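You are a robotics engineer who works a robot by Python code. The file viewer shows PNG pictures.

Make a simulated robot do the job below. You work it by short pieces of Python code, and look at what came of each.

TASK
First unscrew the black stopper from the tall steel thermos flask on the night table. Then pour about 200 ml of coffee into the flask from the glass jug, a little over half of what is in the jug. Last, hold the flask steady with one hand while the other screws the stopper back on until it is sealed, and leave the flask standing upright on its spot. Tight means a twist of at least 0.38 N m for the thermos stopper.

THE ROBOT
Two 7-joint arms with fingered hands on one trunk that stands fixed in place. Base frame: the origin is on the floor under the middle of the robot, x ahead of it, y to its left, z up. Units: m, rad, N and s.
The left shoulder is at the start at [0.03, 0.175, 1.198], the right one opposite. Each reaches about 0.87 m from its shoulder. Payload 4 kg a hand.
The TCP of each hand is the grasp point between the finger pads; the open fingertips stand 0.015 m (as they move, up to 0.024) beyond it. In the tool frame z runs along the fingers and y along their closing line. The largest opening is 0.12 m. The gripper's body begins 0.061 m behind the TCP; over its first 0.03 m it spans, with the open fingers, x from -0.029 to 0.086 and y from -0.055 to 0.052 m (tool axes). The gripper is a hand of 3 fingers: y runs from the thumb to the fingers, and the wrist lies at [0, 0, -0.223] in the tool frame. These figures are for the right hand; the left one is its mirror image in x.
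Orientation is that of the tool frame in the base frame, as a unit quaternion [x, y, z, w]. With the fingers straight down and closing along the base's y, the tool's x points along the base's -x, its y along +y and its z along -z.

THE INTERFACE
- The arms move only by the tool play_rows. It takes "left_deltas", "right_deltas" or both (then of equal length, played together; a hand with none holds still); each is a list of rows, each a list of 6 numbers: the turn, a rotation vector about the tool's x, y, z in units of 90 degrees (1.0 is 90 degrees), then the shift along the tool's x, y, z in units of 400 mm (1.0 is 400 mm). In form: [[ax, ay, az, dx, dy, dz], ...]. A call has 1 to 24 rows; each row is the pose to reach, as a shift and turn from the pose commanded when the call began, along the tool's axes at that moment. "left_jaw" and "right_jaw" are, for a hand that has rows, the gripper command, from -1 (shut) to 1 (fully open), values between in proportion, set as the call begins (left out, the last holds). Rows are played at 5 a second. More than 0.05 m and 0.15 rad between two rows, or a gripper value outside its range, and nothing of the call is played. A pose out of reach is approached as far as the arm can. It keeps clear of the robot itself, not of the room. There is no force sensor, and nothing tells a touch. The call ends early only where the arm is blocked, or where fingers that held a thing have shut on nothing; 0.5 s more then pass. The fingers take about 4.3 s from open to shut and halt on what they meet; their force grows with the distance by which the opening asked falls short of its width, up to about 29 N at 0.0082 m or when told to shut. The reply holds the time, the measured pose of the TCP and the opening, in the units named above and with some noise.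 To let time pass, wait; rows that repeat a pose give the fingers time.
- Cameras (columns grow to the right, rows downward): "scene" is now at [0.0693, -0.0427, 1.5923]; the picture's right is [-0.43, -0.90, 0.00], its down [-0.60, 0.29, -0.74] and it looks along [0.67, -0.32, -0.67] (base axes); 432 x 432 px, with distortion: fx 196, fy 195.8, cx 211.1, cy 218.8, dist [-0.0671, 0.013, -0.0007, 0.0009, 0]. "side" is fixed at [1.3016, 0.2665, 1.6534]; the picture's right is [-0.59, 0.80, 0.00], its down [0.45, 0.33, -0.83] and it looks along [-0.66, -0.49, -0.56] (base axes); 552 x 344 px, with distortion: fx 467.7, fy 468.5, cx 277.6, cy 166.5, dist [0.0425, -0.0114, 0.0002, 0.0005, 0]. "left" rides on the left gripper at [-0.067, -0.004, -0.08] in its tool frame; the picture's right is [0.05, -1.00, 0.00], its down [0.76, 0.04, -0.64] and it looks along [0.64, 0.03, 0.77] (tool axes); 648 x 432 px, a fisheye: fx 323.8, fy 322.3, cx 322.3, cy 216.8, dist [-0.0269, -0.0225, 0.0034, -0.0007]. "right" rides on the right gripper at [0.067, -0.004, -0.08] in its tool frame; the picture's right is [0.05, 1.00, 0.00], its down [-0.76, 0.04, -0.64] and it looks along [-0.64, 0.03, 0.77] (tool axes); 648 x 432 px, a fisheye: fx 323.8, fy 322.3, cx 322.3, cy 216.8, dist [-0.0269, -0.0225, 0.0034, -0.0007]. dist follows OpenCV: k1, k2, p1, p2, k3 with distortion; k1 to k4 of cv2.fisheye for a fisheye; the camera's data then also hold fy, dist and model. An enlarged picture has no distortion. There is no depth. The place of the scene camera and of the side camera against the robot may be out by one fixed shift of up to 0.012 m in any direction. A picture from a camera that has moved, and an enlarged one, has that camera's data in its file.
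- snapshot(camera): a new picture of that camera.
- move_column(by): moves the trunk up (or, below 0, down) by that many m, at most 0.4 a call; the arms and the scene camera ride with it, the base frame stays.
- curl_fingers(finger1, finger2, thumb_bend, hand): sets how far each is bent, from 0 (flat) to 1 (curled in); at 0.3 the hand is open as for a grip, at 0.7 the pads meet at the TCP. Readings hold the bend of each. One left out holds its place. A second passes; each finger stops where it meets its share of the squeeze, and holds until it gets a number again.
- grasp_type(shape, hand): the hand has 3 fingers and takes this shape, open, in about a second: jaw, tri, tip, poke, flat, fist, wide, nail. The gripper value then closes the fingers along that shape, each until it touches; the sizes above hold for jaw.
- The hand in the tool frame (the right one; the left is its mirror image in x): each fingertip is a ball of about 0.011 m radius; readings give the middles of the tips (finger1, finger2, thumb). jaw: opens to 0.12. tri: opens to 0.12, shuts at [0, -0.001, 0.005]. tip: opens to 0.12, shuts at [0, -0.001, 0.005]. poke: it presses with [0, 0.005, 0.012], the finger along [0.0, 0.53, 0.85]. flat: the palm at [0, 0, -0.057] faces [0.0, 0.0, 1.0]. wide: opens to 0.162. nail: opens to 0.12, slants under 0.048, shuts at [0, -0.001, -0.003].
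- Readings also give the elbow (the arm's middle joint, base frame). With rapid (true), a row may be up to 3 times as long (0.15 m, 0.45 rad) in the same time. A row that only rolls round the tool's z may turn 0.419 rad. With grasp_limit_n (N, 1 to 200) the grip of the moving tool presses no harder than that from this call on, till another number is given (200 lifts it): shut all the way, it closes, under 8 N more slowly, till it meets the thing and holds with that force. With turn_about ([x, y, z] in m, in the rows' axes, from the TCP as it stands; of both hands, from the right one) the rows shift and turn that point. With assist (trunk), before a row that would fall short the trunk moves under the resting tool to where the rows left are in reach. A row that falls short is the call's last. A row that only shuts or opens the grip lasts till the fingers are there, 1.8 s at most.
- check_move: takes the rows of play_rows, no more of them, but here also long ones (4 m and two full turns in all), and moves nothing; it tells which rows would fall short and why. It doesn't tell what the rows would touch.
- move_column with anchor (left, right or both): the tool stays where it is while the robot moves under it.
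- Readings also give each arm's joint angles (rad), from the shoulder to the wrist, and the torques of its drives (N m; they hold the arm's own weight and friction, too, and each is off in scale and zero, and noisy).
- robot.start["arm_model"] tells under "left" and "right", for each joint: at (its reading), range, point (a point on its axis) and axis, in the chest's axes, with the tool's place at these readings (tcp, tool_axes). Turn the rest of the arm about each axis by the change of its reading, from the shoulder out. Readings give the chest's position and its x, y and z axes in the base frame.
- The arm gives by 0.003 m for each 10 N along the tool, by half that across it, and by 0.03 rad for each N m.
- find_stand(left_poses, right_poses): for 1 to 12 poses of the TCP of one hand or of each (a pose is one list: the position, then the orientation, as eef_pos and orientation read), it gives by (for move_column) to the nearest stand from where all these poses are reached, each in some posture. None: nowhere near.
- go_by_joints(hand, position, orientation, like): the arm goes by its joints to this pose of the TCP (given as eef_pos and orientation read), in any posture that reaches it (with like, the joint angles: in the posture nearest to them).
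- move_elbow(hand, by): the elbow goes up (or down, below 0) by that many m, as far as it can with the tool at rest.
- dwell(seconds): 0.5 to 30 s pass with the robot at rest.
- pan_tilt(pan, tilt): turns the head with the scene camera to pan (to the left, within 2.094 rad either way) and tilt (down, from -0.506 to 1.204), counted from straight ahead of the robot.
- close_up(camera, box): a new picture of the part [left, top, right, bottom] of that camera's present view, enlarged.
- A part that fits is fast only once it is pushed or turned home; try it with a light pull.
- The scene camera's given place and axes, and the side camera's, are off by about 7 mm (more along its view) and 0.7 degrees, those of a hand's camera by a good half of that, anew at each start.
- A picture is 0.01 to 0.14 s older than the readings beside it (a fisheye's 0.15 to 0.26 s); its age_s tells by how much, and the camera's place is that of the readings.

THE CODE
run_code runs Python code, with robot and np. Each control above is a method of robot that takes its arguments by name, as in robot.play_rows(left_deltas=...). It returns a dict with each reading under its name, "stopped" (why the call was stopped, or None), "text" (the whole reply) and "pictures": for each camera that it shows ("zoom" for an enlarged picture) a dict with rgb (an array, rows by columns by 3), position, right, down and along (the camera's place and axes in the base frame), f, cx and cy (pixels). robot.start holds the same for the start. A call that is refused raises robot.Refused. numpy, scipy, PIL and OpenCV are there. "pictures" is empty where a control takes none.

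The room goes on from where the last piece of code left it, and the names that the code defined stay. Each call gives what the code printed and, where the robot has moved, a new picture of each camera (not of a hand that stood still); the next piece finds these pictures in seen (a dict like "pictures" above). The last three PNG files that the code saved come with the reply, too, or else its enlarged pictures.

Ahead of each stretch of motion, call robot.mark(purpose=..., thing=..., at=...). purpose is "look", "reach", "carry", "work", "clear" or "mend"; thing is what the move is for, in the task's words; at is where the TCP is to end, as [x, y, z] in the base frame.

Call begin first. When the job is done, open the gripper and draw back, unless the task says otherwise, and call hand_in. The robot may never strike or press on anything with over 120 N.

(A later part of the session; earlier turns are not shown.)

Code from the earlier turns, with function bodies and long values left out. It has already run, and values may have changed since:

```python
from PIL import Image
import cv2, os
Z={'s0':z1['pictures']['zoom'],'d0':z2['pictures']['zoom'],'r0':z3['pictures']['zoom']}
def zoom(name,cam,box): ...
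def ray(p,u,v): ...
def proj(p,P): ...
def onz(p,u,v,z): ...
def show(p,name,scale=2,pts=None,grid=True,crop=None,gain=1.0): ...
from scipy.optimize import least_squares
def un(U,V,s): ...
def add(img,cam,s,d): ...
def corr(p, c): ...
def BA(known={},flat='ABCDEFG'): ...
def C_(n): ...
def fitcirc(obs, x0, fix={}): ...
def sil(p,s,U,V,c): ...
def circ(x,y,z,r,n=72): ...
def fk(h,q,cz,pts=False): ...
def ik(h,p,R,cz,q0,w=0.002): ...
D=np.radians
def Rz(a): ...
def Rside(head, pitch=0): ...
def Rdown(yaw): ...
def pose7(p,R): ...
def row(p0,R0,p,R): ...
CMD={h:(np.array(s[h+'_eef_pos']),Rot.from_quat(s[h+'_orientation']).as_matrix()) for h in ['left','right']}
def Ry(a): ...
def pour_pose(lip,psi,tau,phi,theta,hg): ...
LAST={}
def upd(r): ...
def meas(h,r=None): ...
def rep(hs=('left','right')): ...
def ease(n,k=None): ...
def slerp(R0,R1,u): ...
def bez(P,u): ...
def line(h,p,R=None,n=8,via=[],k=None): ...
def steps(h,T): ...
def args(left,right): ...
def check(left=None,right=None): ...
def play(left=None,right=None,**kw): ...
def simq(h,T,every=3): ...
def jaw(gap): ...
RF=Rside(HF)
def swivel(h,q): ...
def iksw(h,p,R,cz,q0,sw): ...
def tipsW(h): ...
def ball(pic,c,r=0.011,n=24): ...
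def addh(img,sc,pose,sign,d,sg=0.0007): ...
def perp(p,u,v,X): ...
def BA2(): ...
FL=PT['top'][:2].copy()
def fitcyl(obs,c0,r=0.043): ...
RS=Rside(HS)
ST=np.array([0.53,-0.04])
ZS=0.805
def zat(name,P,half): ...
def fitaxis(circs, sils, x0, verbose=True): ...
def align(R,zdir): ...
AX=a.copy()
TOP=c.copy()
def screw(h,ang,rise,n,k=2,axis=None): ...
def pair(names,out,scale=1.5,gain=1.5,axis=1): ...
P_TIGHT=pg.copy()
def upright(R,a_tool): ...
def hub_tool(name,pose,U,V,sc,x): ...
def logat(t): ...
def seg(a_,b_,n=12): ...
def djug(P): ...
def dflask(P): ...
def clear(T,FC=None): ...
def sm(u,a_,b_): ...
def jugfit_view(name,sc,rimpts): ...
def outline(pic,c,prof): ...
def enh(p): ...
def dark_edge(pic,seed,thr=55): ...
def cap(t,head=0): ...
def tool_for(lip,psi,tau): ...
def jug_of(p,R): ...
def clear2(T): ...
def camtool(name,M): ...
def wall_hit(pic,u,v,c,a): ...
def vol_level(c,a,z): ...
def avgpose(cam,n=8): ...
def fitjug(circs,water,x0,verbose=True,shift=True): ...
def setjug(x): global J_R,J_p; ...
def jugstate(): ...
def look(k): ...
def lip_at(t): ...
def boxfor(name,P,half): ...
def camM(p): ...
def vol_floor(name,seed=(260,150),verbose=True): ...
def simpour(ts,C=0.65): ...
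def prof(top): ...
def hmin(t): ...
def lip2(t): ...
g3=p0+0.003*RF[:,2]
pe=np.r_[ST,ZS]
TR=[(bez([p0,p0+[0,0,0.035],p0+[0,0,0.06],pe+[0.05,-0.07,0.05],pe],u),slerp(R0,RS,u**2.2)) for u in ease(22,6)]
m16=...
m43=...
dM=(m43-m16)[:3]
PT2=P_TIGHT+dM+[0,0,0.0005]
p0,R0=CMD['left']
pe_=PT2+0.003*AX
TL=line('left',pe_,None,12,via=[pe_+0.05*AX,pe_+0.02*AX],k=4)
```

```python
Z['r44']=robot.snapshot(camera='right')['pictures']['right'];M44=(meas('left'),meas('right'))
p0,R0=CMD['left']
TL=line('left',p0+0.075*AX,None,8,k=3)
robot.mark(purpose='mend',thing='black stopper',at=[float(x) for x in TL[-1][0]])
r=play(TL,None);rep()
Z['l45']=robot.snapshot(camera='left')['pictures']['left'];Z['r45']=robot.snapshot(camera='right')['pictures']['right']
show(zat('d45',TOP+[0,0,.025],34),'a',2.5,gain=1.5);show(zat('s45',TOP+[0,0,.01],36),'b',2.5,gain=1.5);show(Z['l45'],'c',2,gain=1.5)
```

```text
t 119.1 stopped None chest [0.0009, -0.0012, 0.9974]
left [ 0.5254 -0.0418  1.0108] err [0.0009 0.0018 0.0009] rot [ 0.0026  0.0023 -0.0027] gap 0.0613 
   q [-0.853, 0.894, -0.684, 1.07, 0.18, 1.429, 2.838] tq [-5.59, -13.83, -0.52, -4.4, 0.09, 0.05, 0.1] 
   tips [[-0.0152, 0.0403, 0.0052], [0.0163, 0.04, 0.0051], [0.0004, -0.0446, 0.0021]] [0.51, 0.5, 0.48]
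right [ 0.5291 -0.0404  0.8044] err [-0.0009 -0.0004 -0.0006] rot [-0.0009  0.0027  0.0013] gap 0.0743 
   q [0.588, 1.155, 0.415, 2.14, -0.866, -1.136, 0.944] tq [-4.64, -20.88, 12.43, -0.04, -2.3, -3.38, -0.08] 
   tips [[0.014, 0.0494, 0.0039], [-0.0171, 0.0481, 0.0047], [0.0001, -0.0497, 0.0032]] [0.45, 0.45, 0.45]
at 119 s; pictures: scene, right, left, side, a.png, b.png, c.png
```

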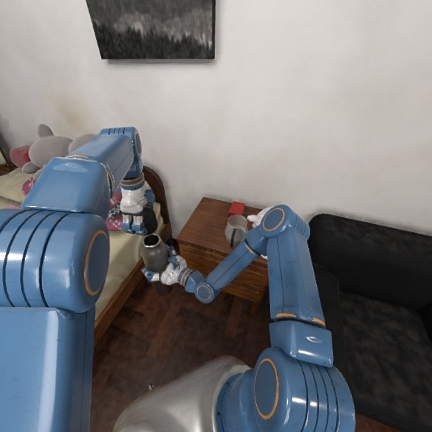

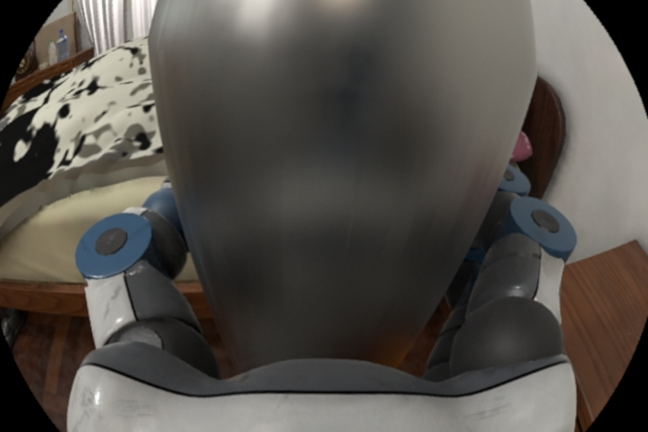

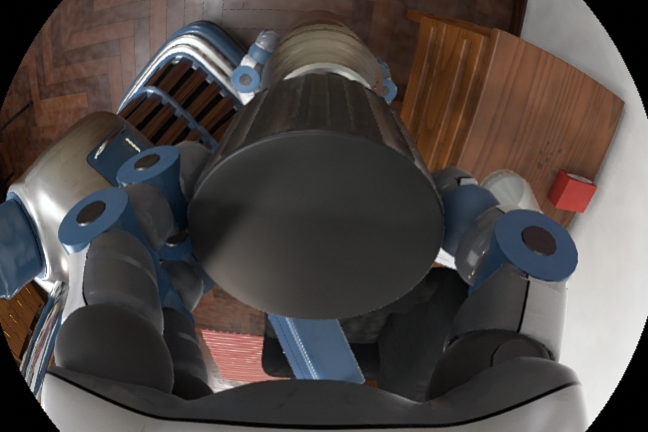

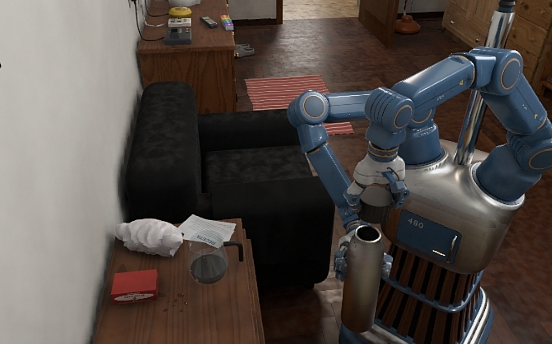

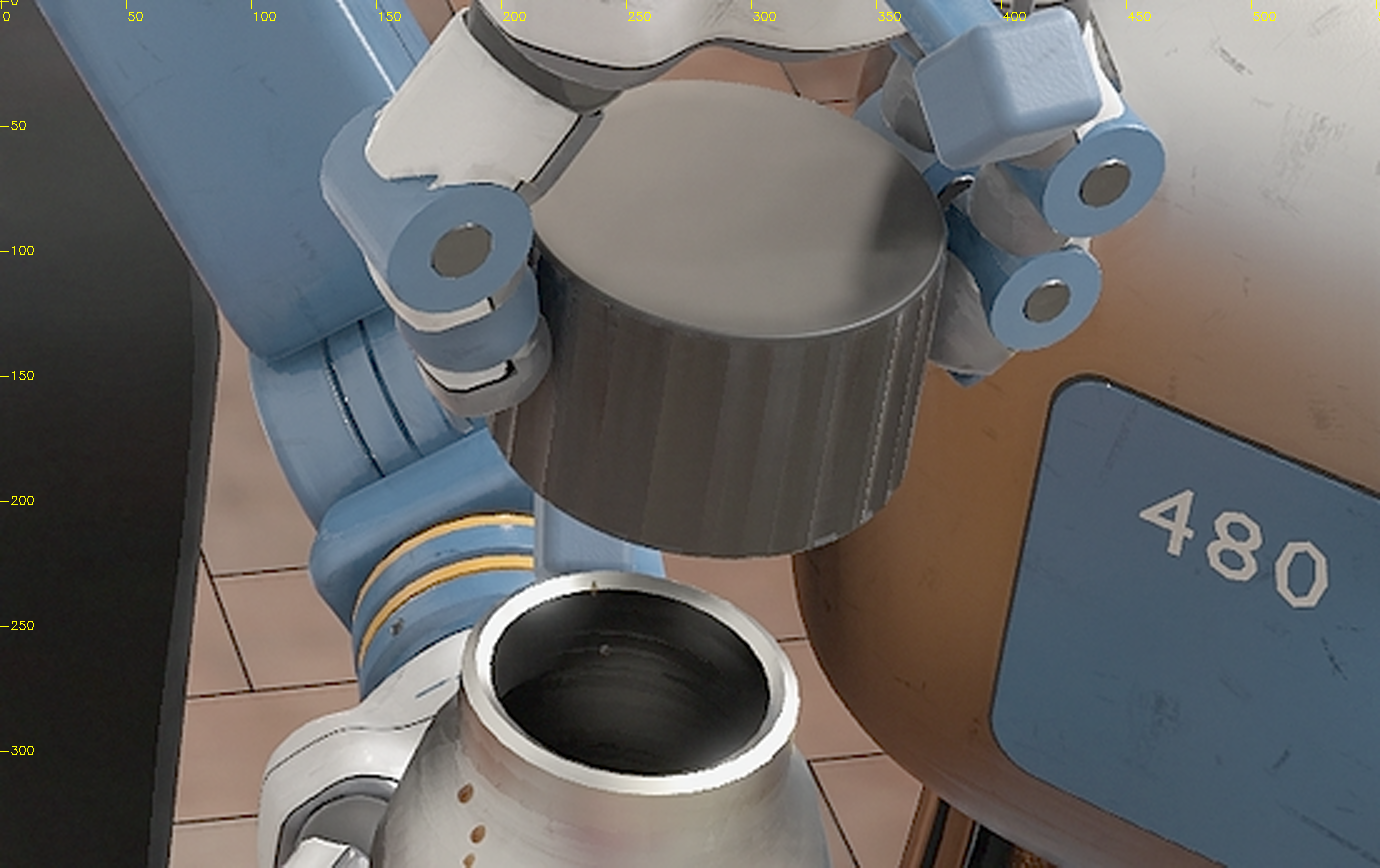

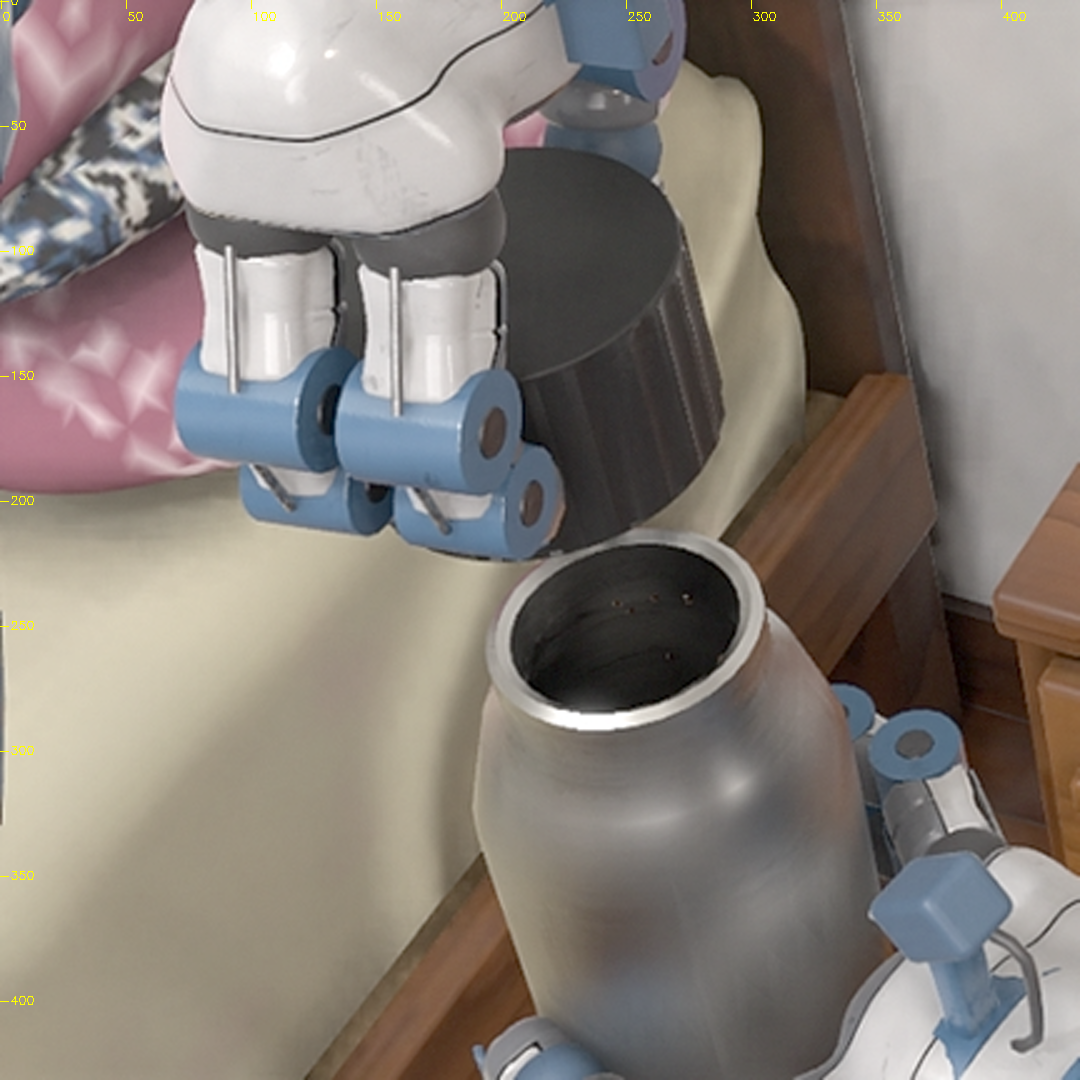

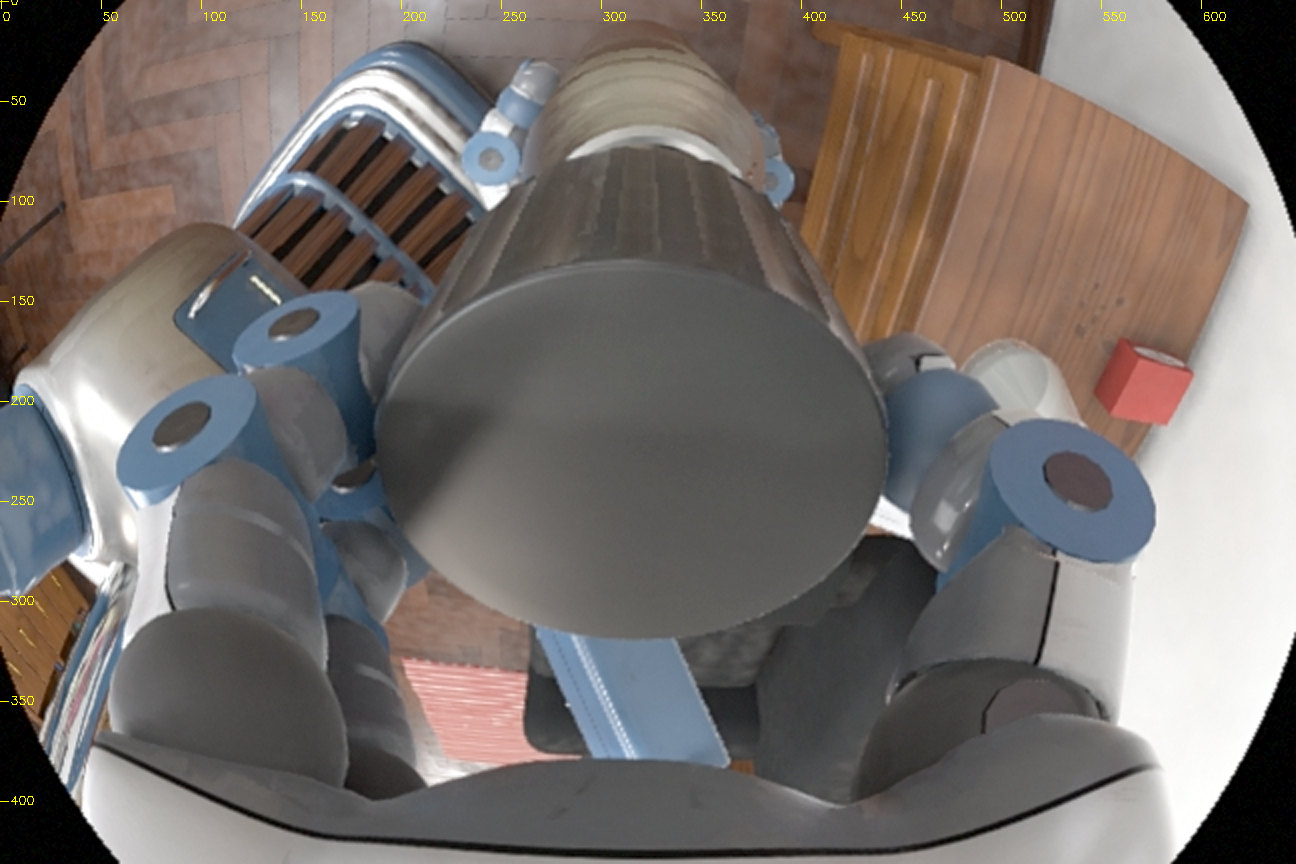

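```python
from scipy.ndimage import map_coordinates,gaussian_filter,gaussian_filter1d
def circ3(c,a,r,ang):
    e1=np.cross([0,1,0],a);e1/=np.linalg.norm(e1);e2=np.cross(a,e1);return c+r*(np.outer(np.cos(ang),e1)+np.outer(np.sin(ang),e2))
def edges(name,c,a,r,arcs,win=0.002):
    p=C_(name);im=gaussian_filter(np.sqrt(p['rgb'].astype(float)),(0.7,0.7,0));out=[]
    ang=np.concatenate([D(np.arange(a0,a1,2.0)) for a0,a1 in arcs])
    U=proj(p,circ3(c,a,r,ang));T=proj(p,circ3(c,a,r,ang+.01))-U;N=np.stack([T[:,1],-T[:,0]],1);N/=np.linalg.norm(N,axis=1)[:,None]
    w=win*p['f']/((c-p['position'])@p['along']);t=np.arange(-w,w,0.1)
    for u,n in zip(U,N):
        q=u+t[:,None]*n
        if q.min()<1 or q[:,0].max()>im.shape[1]-2 or q[:,1].max()>im.shape[0]-2: continue
        v=np.stack([map_coordinates(im[...,k],[q[:,1],q[:,0]],order=1) for k in range(3)],1)
        g_=np.linalg.norm(gaussian_filter1d(v,6,axis=0,order=1,mode='nearest'),axis=1);i=g_.argmax()
        if 3<i<len(t)-4 and g_[i]>0.03: out.append(q[i])
    return np.array(out)
def fit_edges(spec,c0,a,free_r=False,draw=None,wins=(0.003,0.0015,0.0012)):
    c=np.array(c0,float);dr=0.0
    for win in wins:
        Eo=[(n,edges(n,c-h*a,a,r+dr,arcs,win),h,r) for n,h,r,arcs in spec]
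        RR=[(C_(n)['position'],np.array([ray(C_(n),u,v)[1] for u,v in E]),h,r) for n,E,h,r in Eo]
        def res(x):
            out=[]
            for o,d,h,r in RR:
                cc=x[:3]-h*a;P=o+d*(((cc-o)@a)/(d@a))[:,None];e=P-cc;n=np.linalg.norm(e,axis=1);eh=e/n[:,None];m=np.cross(d,np.cross(a,eh));m/=np.linalg.norm(m,axis=1)[:,None]
                out+=list((n-r-x[3])*np.abs((m*eh).sum(1))/0.0002)
            return np.r_[out,x[3]/(1 if free_r else 1e-6)]
        so=least_squares(res,np.r_[c,dr],x_scale=1e-3,loss='soft_l1');c=so.x[:3];dr=so.x[3]
    if draw:
        for (nm,fn) in draw:
            im=cv2.resize((255*(Z[nm]['rgb']/255.)**.7).astype(np.uint8),None,fx=2.5,fy=2.5,interpolation=cv2.INTER_CUBIC)
            for n,E,h,r in Eo:
                if n==nm:
                    for u,v in E: cv2.circle(im,(int(round((u+.5)*2.5-.5)),int(round((v+.5)*2.5-.5))),1,(0,255,0),-1)
            Image.fromarray(im).save(fn+'.png')
    return c,round(dr,5),round(float(np.median(np.abs(so.fun))*0.2),3)
def mouth(k,c0,**kw): return fit_edges([('d%d'%k,0,.0248,[(0,360)]),('s%d'%k,0,.0248,[(0,360)])],c0,AX,free_r=True,wins=(0.0018,0.0012,0.001),**kw)
def stopper(k,c0,a=None,**kw): return fit_edges([('d%d'%k,0,.0358,[(180,240),(0,100)]),('d%d'%k,.0473,.0362,[(-25,95)]),('s%d'%k,0,.0358,[(-160,-10)]),('s%d'%k,.0473,.0362,[(-155,-95)])],c0,AX if a is None else a,**kw)
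Mo16=mouth(16,m16[:3]);Mo43=mouth(43,m43[:3]);Mo45=mouth(45,m43[:3]+[.001,-.002,0],draw=[('s45','c')]);print(Mo16,Mo43,Mo45)
for k,z in [(13,.9495),(14,.9515),(15,.9565),(45,1.027)]:
    S=stopper(k,TOP+(z-TOP[2])*AX+([.002,0,0] if k==45 else 0),draw=[('d%d'%k,'a'),('s%d'%k,'b')] if k==15 else None)
    Mo=(Mo45 if k==45 else Mo16)[0];print(k,S,'axis at mouth level minus mouth',(S[0]-AX*(S[0][2]-Mo[2])/AX[2]-Mo)[:2])
```

```text
(array([ 0.5238, -0.0434,  0.9162]), np.float64(0.00013), 0.134) (array([ 0.5256, -0.0441,  0.9169]), np.float64(0.00012), 0.099) (array([ 0.5261, -0.046 ,  0.9163]), np.float64(0.0001), 0.112)
13 (array([ 0.5233, -0.0422,  0.9489]), np.float64(-0.0), 0.095) axis at mouth level minus mouth [-0.0002  0.0013]
14 (array([ 0.5229, -0.0413,  0.9517]), np.float64(0.0), 0.132) axis at mouth level minus mouth [-0.0006  0.0022]
15 (array([ 0.523 , -0.0412,  0.9562]), np.float64(0.0), 0.133) axis at mouth level minus mouth [-0.0003  0.0023]
45 (array([ 0.525 , -0.0418,  1.0261]), np.float64(0.0), 0.113) axis at mouth level minus mouth [-0.      0.0046]
at 119 s; pictures: c.png, a.png, b.png
```

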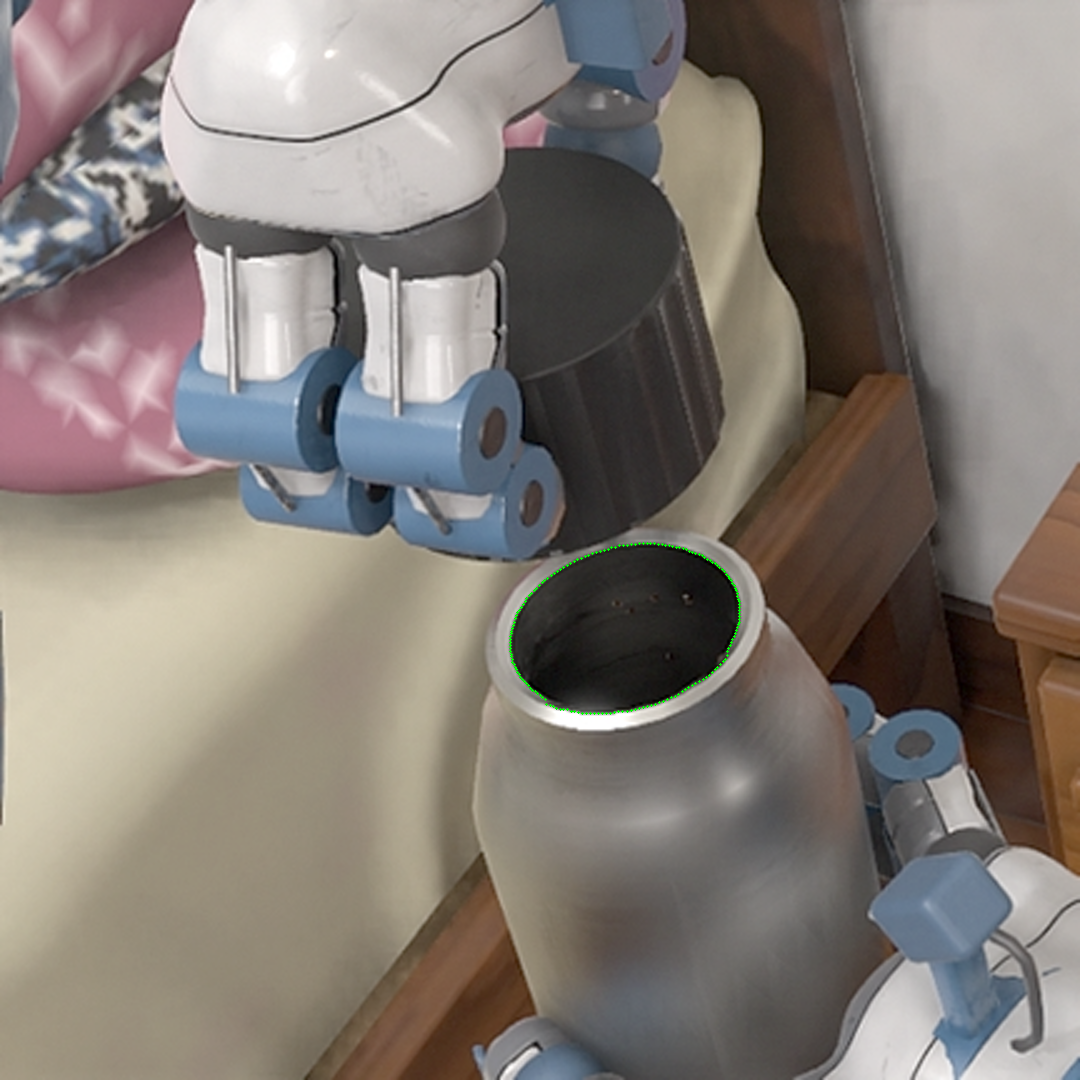

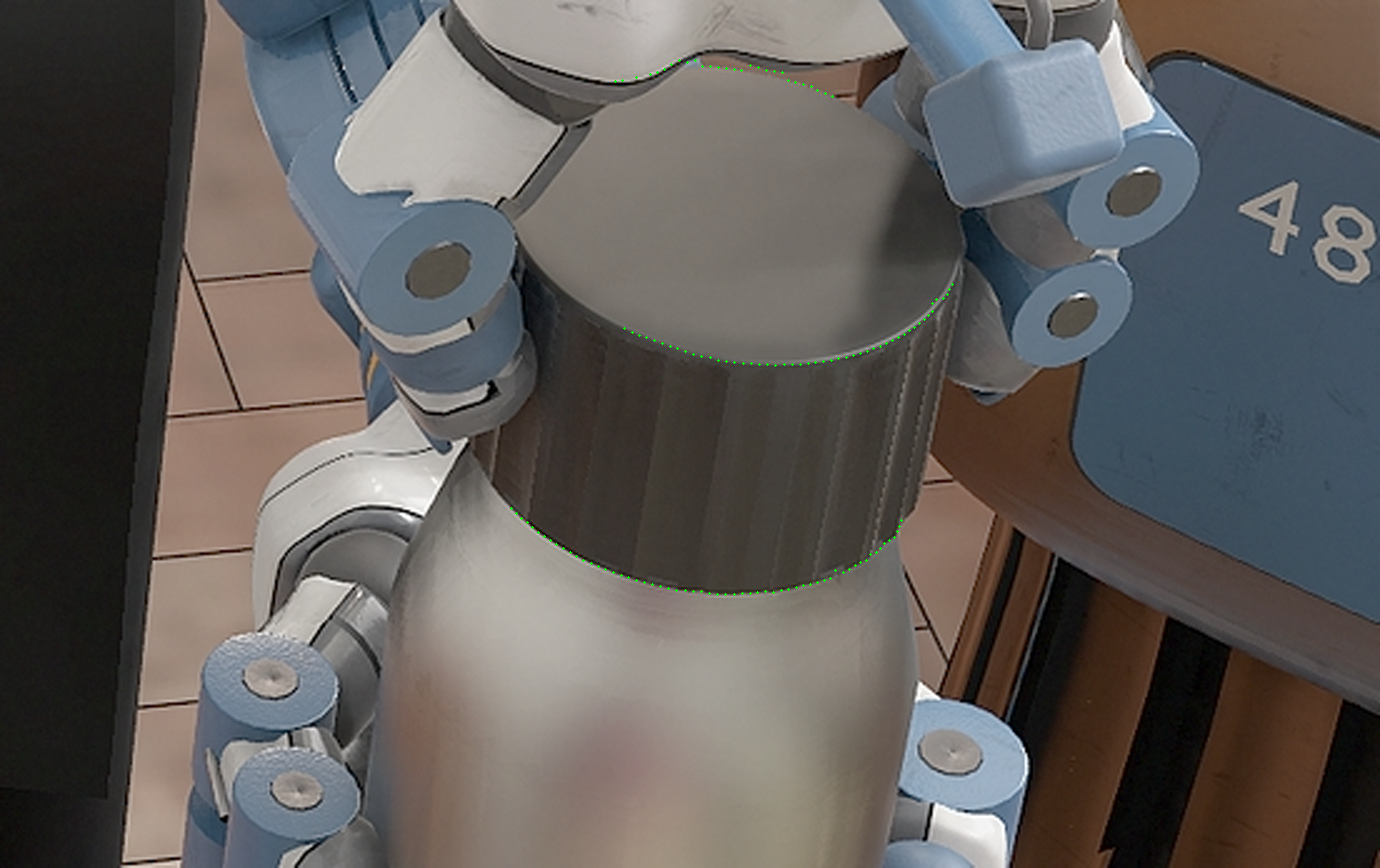

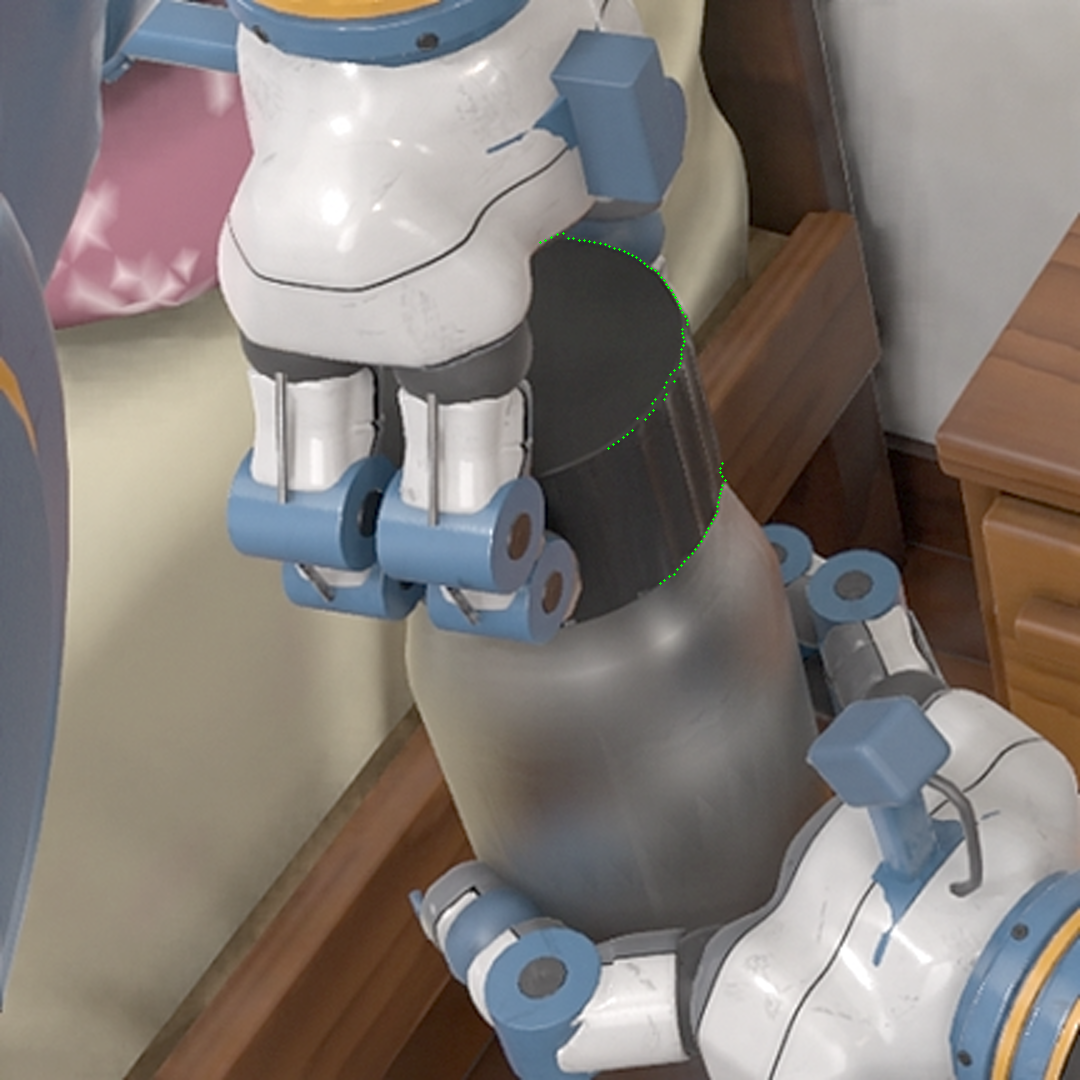

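```python
UP=np.array([0,0,1.]);c0=np.r_[FL,0.949]
for nm in ['d4','s4','s6']:
    Eo=edges(nm,c0,UP,.0358,[(0,360)],0.002);q,e=fitcirc([(C_(nm),1,[tuple(x) for x in Eo])],[*c0,.0358],{2:0.949})
    az=np.degrees(np.arctan2(*(C_(nm)['position'][:2]-FL)[::-1]))
    Eb=edges(nm,q[:3]-[0,0,.0473],UP,.0362,[(az-65,az+65)],0.0015);qb,eb=fitcirc([(C_(nm),1,[tuple(x) for x in Eb])],[*q[:2],.9017,.036],{0:q[0],1:q[1]})
    print(nm,q,round(e,4),'skirt h %.4f r %.4f'%(q[2]-qb[2],qb[3]),round(eb,4))
def body(k,c0,a,hs):
    out=[]
    for nm in ['d%d'%k,'s%d'%k]:
        p=C_(nm);im=gaussian_filter(np.sqrt(p['rgb'].astype(float)),(0.7,0.7,0))
        for sg in(1,-1):
            offs=[]
            for h in hs:
                c=c0-h*a;v=c-p['position'];v-=(v@a)*a;L_=np.linalg.norm(v);v/=L_;n=sg*np.cross(a,v)
                rr=np.arange(0.040,0.046,0.00003);q=proj(p,c+np.outer(rr,n*np.sqrt(1-(.043/L_)**2)-v*.043/L_))
                if q.min()<1 or q[:,1].max()>im.shape[0]-2: continue
                vv=np.stack([map_coordinates(im[...,j],[q[:,1],q[:,0]],order=1) for j in range(3)],1)
                offs.append(rr[np.linalg.norm(gaussian_filter1d(vv,8,axis=0,order=1,mode='nearest'),axis=1).argmax()])
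            out.append((nm,n[:2].round(2),np.round(np.array(offs)*1000,1)))
    return out
for k in [13,15,16]:
    for o_ in body(k,Mo16[0],AX,[0.053,0.057,0.061,0.065]): print(o_)
```

```text
d4 [ 0.8096 -0.3688  0.949   0.0361] 0.0022 skirt h 0.0478 r 0.0356 0.0013
s4 [ 0.8102 -0.3682  0.949   0.0362] 0.0018 skirt h 0.0468 r 0.0358 0.0003
s6 [ 0.8105 -0.3685  0.949   0.0362] 0.0025 skirt h 0.0470 r 0.0359 0.0005
('d13', array([ 0.36, -0.93]), array([44.3, 42.1, 45.6, 43.8]))
('d13', array([-0.36,  0.93]), array([43.9, 43.9, 43.9, 43.9]))
('s13', array([0.02, 1.  ]), array([44.2, 44.1, 44.2, 44.1]))
('s13', array([-0.02, -1.  ]), array([41.7, 41.6, 41.9, 41.7]))
('d15', array([ 0.36, -0.93]), array([44.6, 42.3, 45.5, 45.6]))
('d15', array([-0.36,  0.93]), array([43.7, 43.8, 43.8, 43.8]))
('s15', array([0.02, 1.  ]), array([44.1, 44. , 44.1, 44. ]))
('s15', array([-0.02, -1.  ]), array([41.7, 41.5, 41.9, 41.8]))
('d16', array([ 0.36, -0.93]), array([44.4, 42.6, 45.6, 45.3]))
('d16', array([-0.36,  0.93]), array([], dtype=float64))
('s16', array([0.02, 1.  ]), array([43.3, 43.5, 43.4, 43.5]))
('s16', array([-0.02, -1.  ]), array([42.4, 42.4, 42.5, 42.6]))
at 119 s; pictures: none, as the robot has not moved
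```

```python
zat('d46',np.r_[ST,0.78],62);zat('s46',np.r_[ST,0.80],40)
for o_ in body(46,Mo45[0],UP,[0.055,0.065,0.16,0.19,0.22,0.25,0.27,0.29]): print(o_)
pts=np.vstack([circ(*Mo45[0][:2],Mo45[0][2]-h,.043,36) for h in (0.05,0.298)])
show(C_('d46'),'a',2.5,gain=1.5,pts=pts);show(C_('s46'),'b',2.5,gain=1.7,pts=pts)
```

```text
('d46', array([ 0.37, -0.93]), array([42.2, 42.2, 40.9, 40.2, 41.1, 40.5, 40.7, 40.6]))
('d46', array([-0.37,  0.93]), array([44.1, 44. , 45.8, 45.3, 45.6, 41.3, 40.9, 42.5]))
('s46', array([0.02, 1.  ]), array([44.3, 44.3, 40.9, 42. , 41. , 45.6, 45.4, 45.1]))
('s46', array([-0.02, -1.  ]), array([45.7, 45.1, 40.9, 40.6, 40.5, 41.4, 41.2, 43.6]))
at 119 s; pictures: a.png, b.png
```

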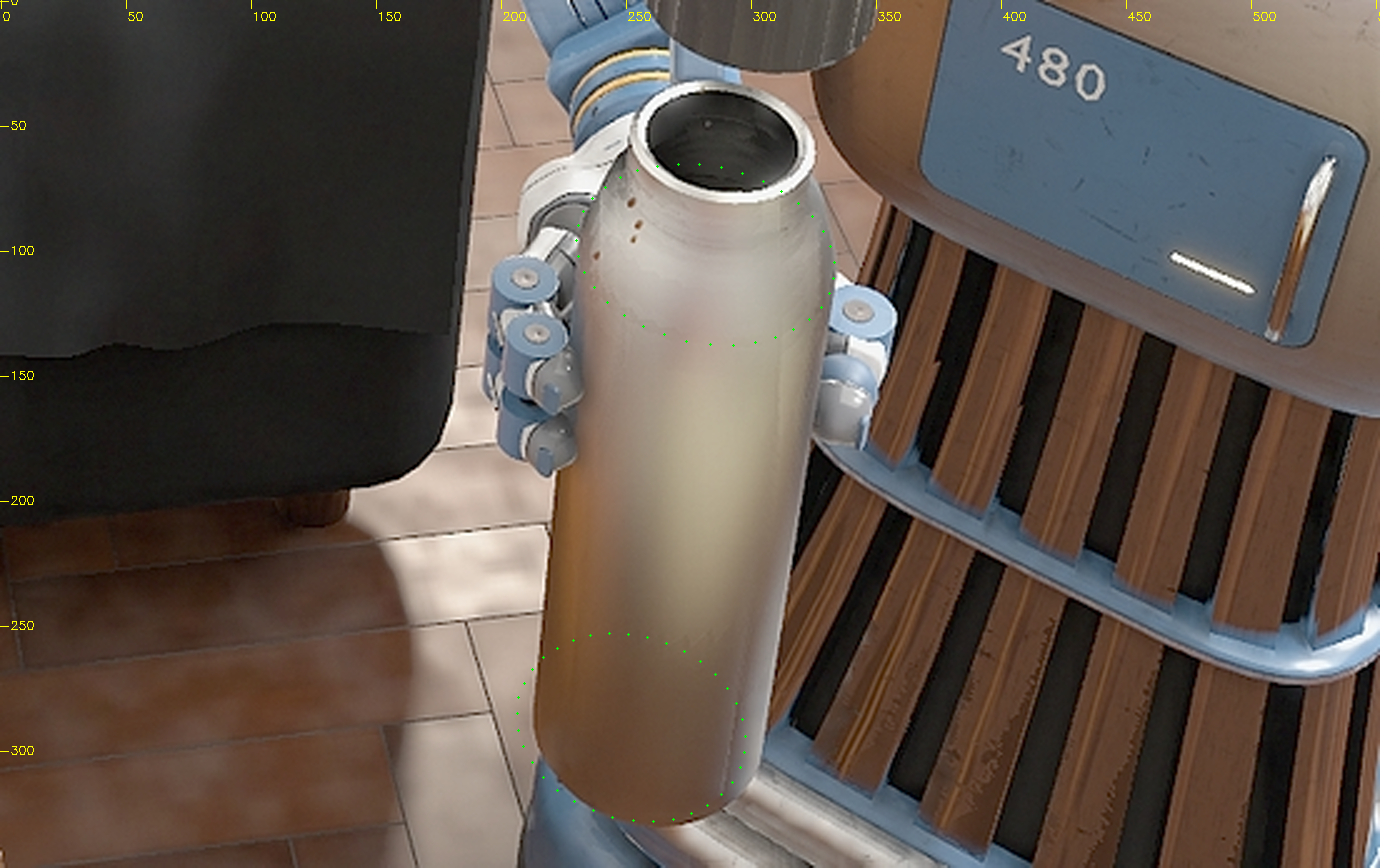

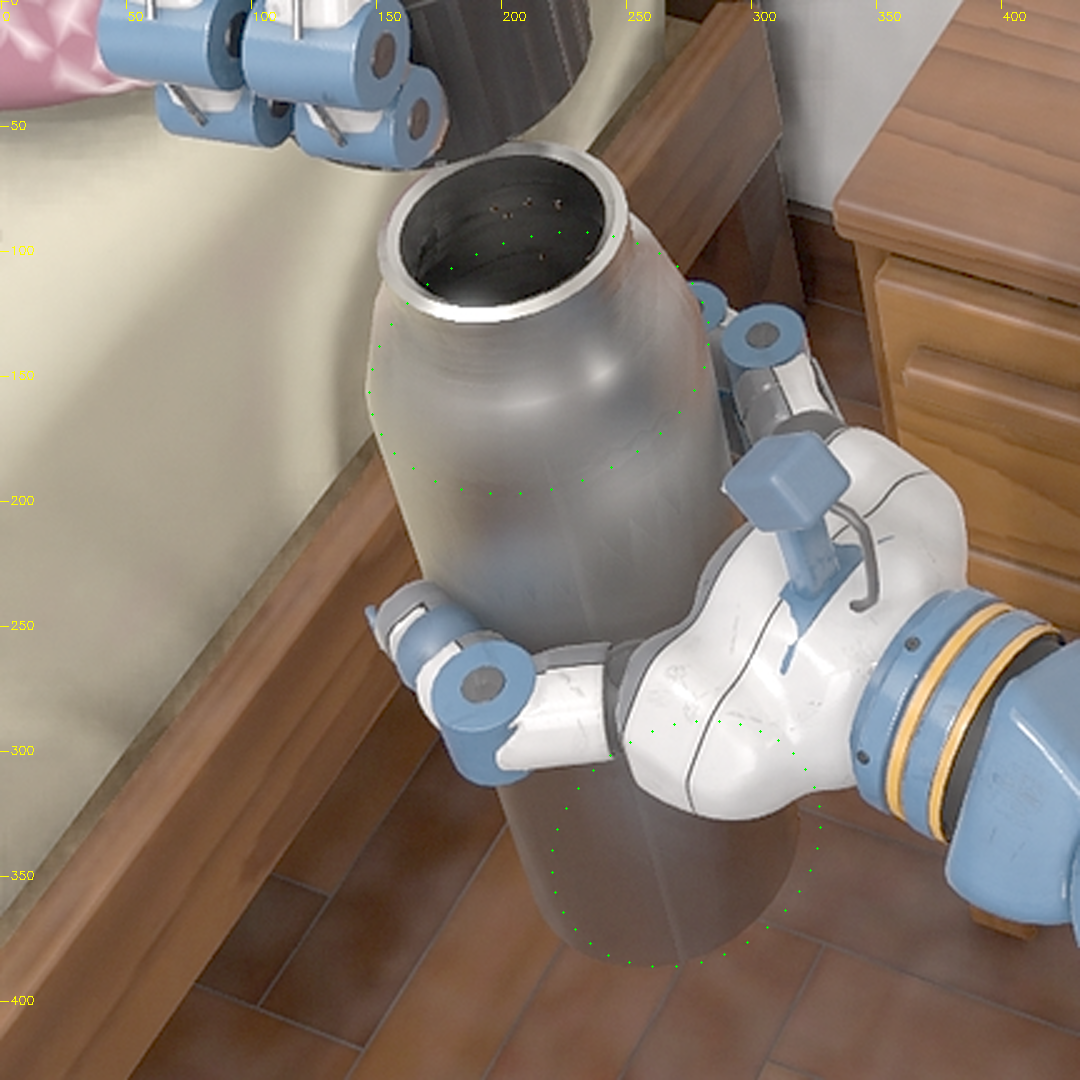

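```python
M_=Mo45[0]
bq,e=fitcirc([(C_('d46'),2.5,[(533,725),(660,826),(757,778),(590,808)]),(C_('s46'),2.5,[(799,825),(650,967),(545,915),(755,925)])],[*M_[:2],.62,.0425],{2:M_[2]-0.298,3:0.0425});print(bq,e)
AX_old=AX.copy();AX=(M_-bq[:3])/np.linalg.norm(M_-bq[:3]);print(AX)
def stopper(k,c0,a=None,**kw): return fit_edges([('d%d'%k,0,.0361,[(175,212),(0,100)]),('d%d'%k,.0472,.0359,[(-25,80)]),('s%d'%k,0,.0361,[(-80,-15)]),('s%d'%k,.0472,.0359,[(-165,-110)])],c0,AX if a is None else a,**kw)
S=stopper(45,[.525,-.0418,1.0261],AX_old);print(S)
p0,R0=CMD['left'];S_t=R0.T@(S[0]-p0);print(S_t)
R1=align(R0,-AX);top1=M_+(0.0472+0.0035)*AX;p1=top1-R1@S_t
TL=line('left',p1,R1,8,via=[p1+0.02*AX],k=3);check(TL)
robot.mark(purpose='mend',thing='black stopper',at=[float(x) for x in p1])
r=play(TL,None);rep()
def look2(k,guess):
    zat('d%d'%k,TOP-[0,0,.01],26);zat('s%d'%k,TOP-[0,0,.02],28);Z['l%d'%k]=robot.snapshot(camera='left')['pictures']['left']
    S=stopper(k,guess,draw=[('d%d'%k,'a'),('s%d'%k,'b')]);off=(S[0]-AX*((S[0]-M_)@AX)-M_);print(S,'offset',off,'skirt above rim',(S[0]-M_)@AX-.0472);return S[0],off
S47,off=look2(47,top1)
```

```text
[ 0.5263 -0.0397  0.6183  0.0425] 0.001907453970018201
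[-0.0005 -0.0211  0.9998]
(array([ 0.5249, -0.0418,  1.0259]), np.float64(-0.0), 0.149)
[-0.0018  0.0006 -0.0159]
left steps (np.float64(0.0126), 0.004)
every row is in reach
left fingertips at the last pose, as now bent (base frame): [[0.501, -0.013, 0.947], [0.483, -0.038, 0.947], [0.561, -0.073, 0.948]]
t 121.1 stopped None chest [0.0009, -0.0012, 0.9974]
left [ 0.5254 -0.0485  0.9528] err [-0.0002 -0.      0.0018] rot [-0.0041 -0.0019 -0.0029] gap 0.0613 
   q [-0.852, 0.944, -0.672, 1.18, 0.194, 1.288, 2.836] tq [-5.56, -14.39, -0.55, -4.46, 0.08, 0.16, 0.12] 
   tips [[-0.0152, 0.0403, 0.0052], [0.0163, 0.04, 0.0051], [0.0004, -0.0446, 0.0021]] [0.51, 0.5, 0.48]
right [ 0.5291 -0.0403  0.8044] err [-0.0009 -0.0003 -0.0006] rot [-0.0013  0.004  -0.0018] gap 0.0743 
   q [0.588, 1.155, 0.415, 2.14, -0.866, -1.136, 0.944] tq [-4.63, -20.95, 12.47, -0.04, -2.29, -3.4, -0.07] 
   tips [[0.0135, 0.049, 0.0036], [-0.0171, 0.0481, 0.0047], [0.0001, -0.0497, 0.0032]] [0.44, 0.45, 0.45]
(array([ 0.5256, -0.0486,  0.9671]), np.float64(-0.0), 0.119) offset [-0.0005 -0.0015 -0.    ] skirt above rim 0.0035813018954877762
at 121 s; pictures: scene, right, left, side, a.png, b.png
```

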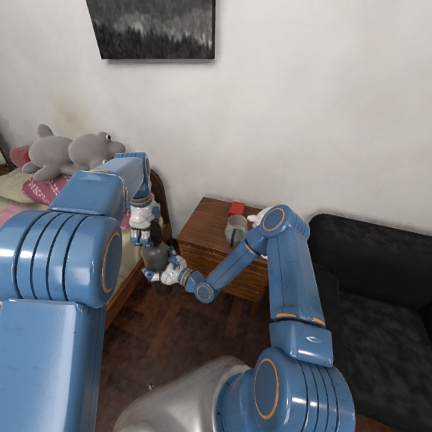

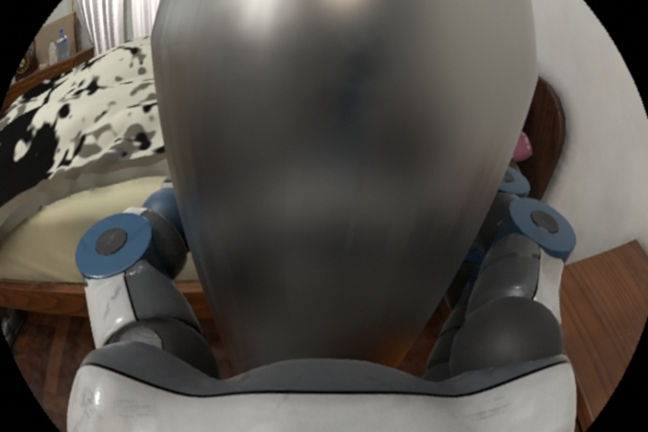

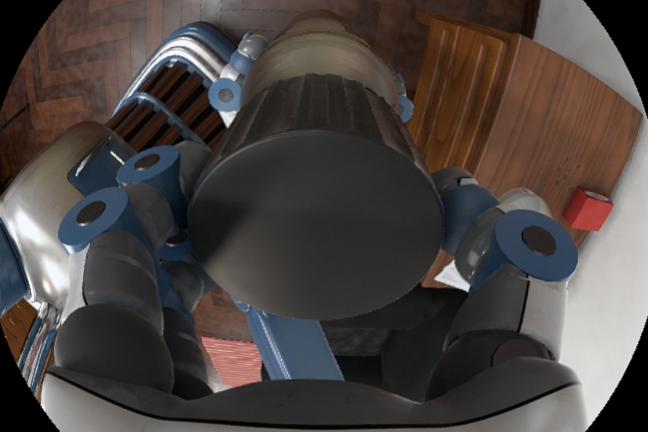

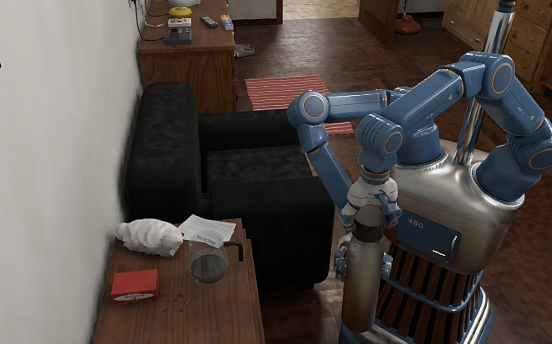

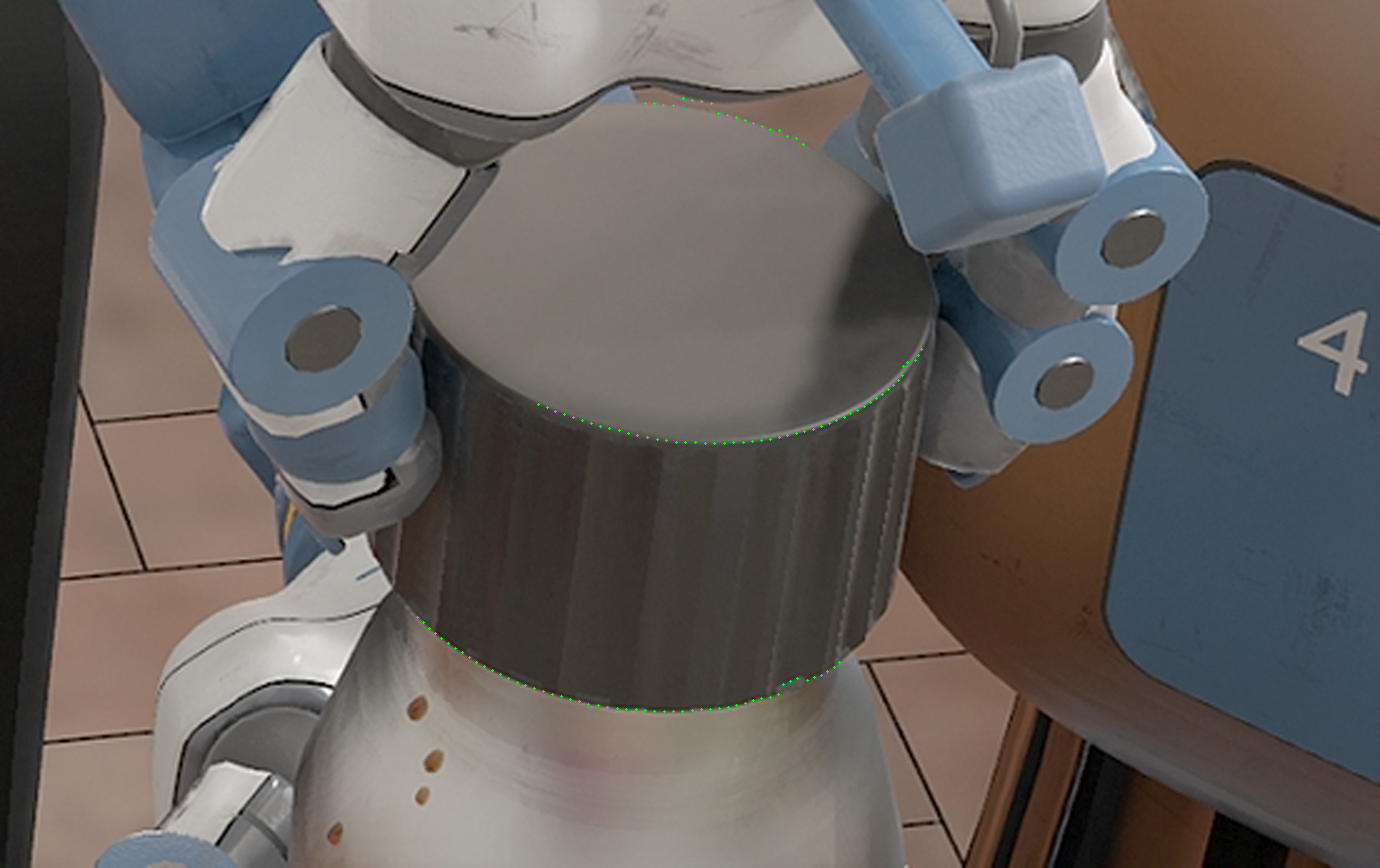

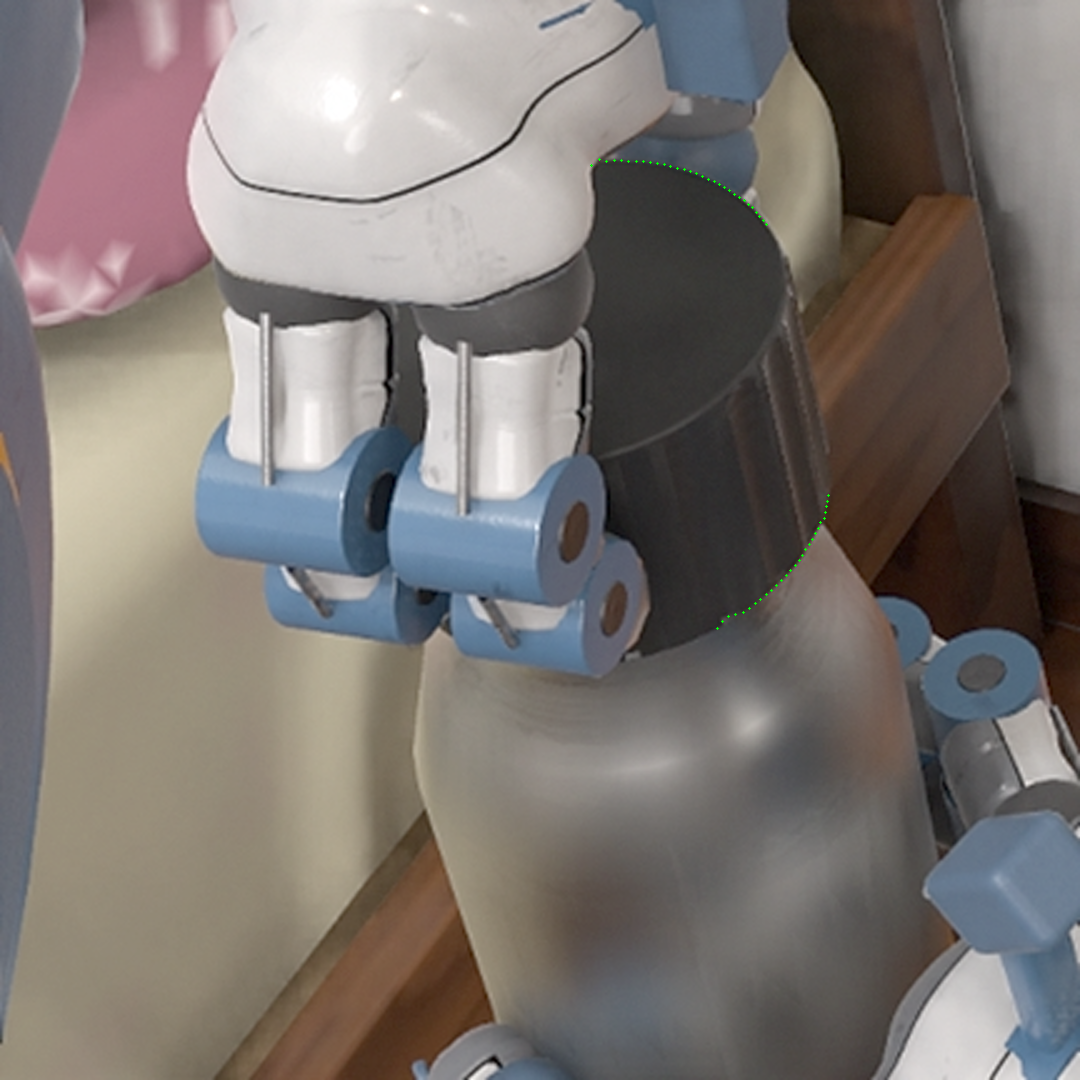

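```python
p0,R0=CMD['left'];pc=p0-0.9*off
TL=[(pc-d*AX,R0) for d in (0.0005,0.002,0.0045,0.0075,0.010,0.0115)]
robot.mark(purpose='carry',thing='black stopper',at=[float(x) for x in TL[-1][0]])
r=play(TL,None);rep()
S48,off=look2(48,M_+(0.0472-0.008)*AX)
```

```text
t 122.6 stopped None chest [0.0009, -0.0011, 0.9974]
left [ 0.5259 -0.0472  0.9435] err [-0.0001 -0.0004  0.0039] rot [-0.0084 -0.0109 -0.003 ] gap 0.0613 
   q [-0.852, 0.944, -0.67, 1.208, 0.195, 1.25, 2.829] tq [-3.7, -10.93, -0.43, -2.6, -0.02, 0.39, 0.09] 
   tips [[-0.0152, 0.0403, 0.0052], [0.0163, 0.04, 0.0051], [0.0004, -0.0446, 0.0021]] [0.51, 0.5, 0.48]
right [ 0.5307 -0.0396  0.8023] err [ 0.0007  0.0004 -0.0027] rot [ 0.0014  0.0049 -0.0018] gap 0.0744 
   q [0.59, 1.159, 0.414, 2.138, -0.866, -1.136, 0.944] tq [-5.19, -23.84, 16.23, -1.23, -3.35, -5.57, -0.2] 
   tips [[0.0119, 0.0503, 0.0039], [-0.0194, 0.0479, 0.0043], [0.0001, -0.0497, 0.0032]] [0.44, 0.45, 0.45]
(array([ 0.5266, -0.0477,  0.9591]), np.float64(0.0), 0.171) offset [ 0.0005 -0.0009 -0.    ] skirt above rim -0.004357792497962053
at 123 s; pictures: scene, right, left, side, a.png, b.png
```

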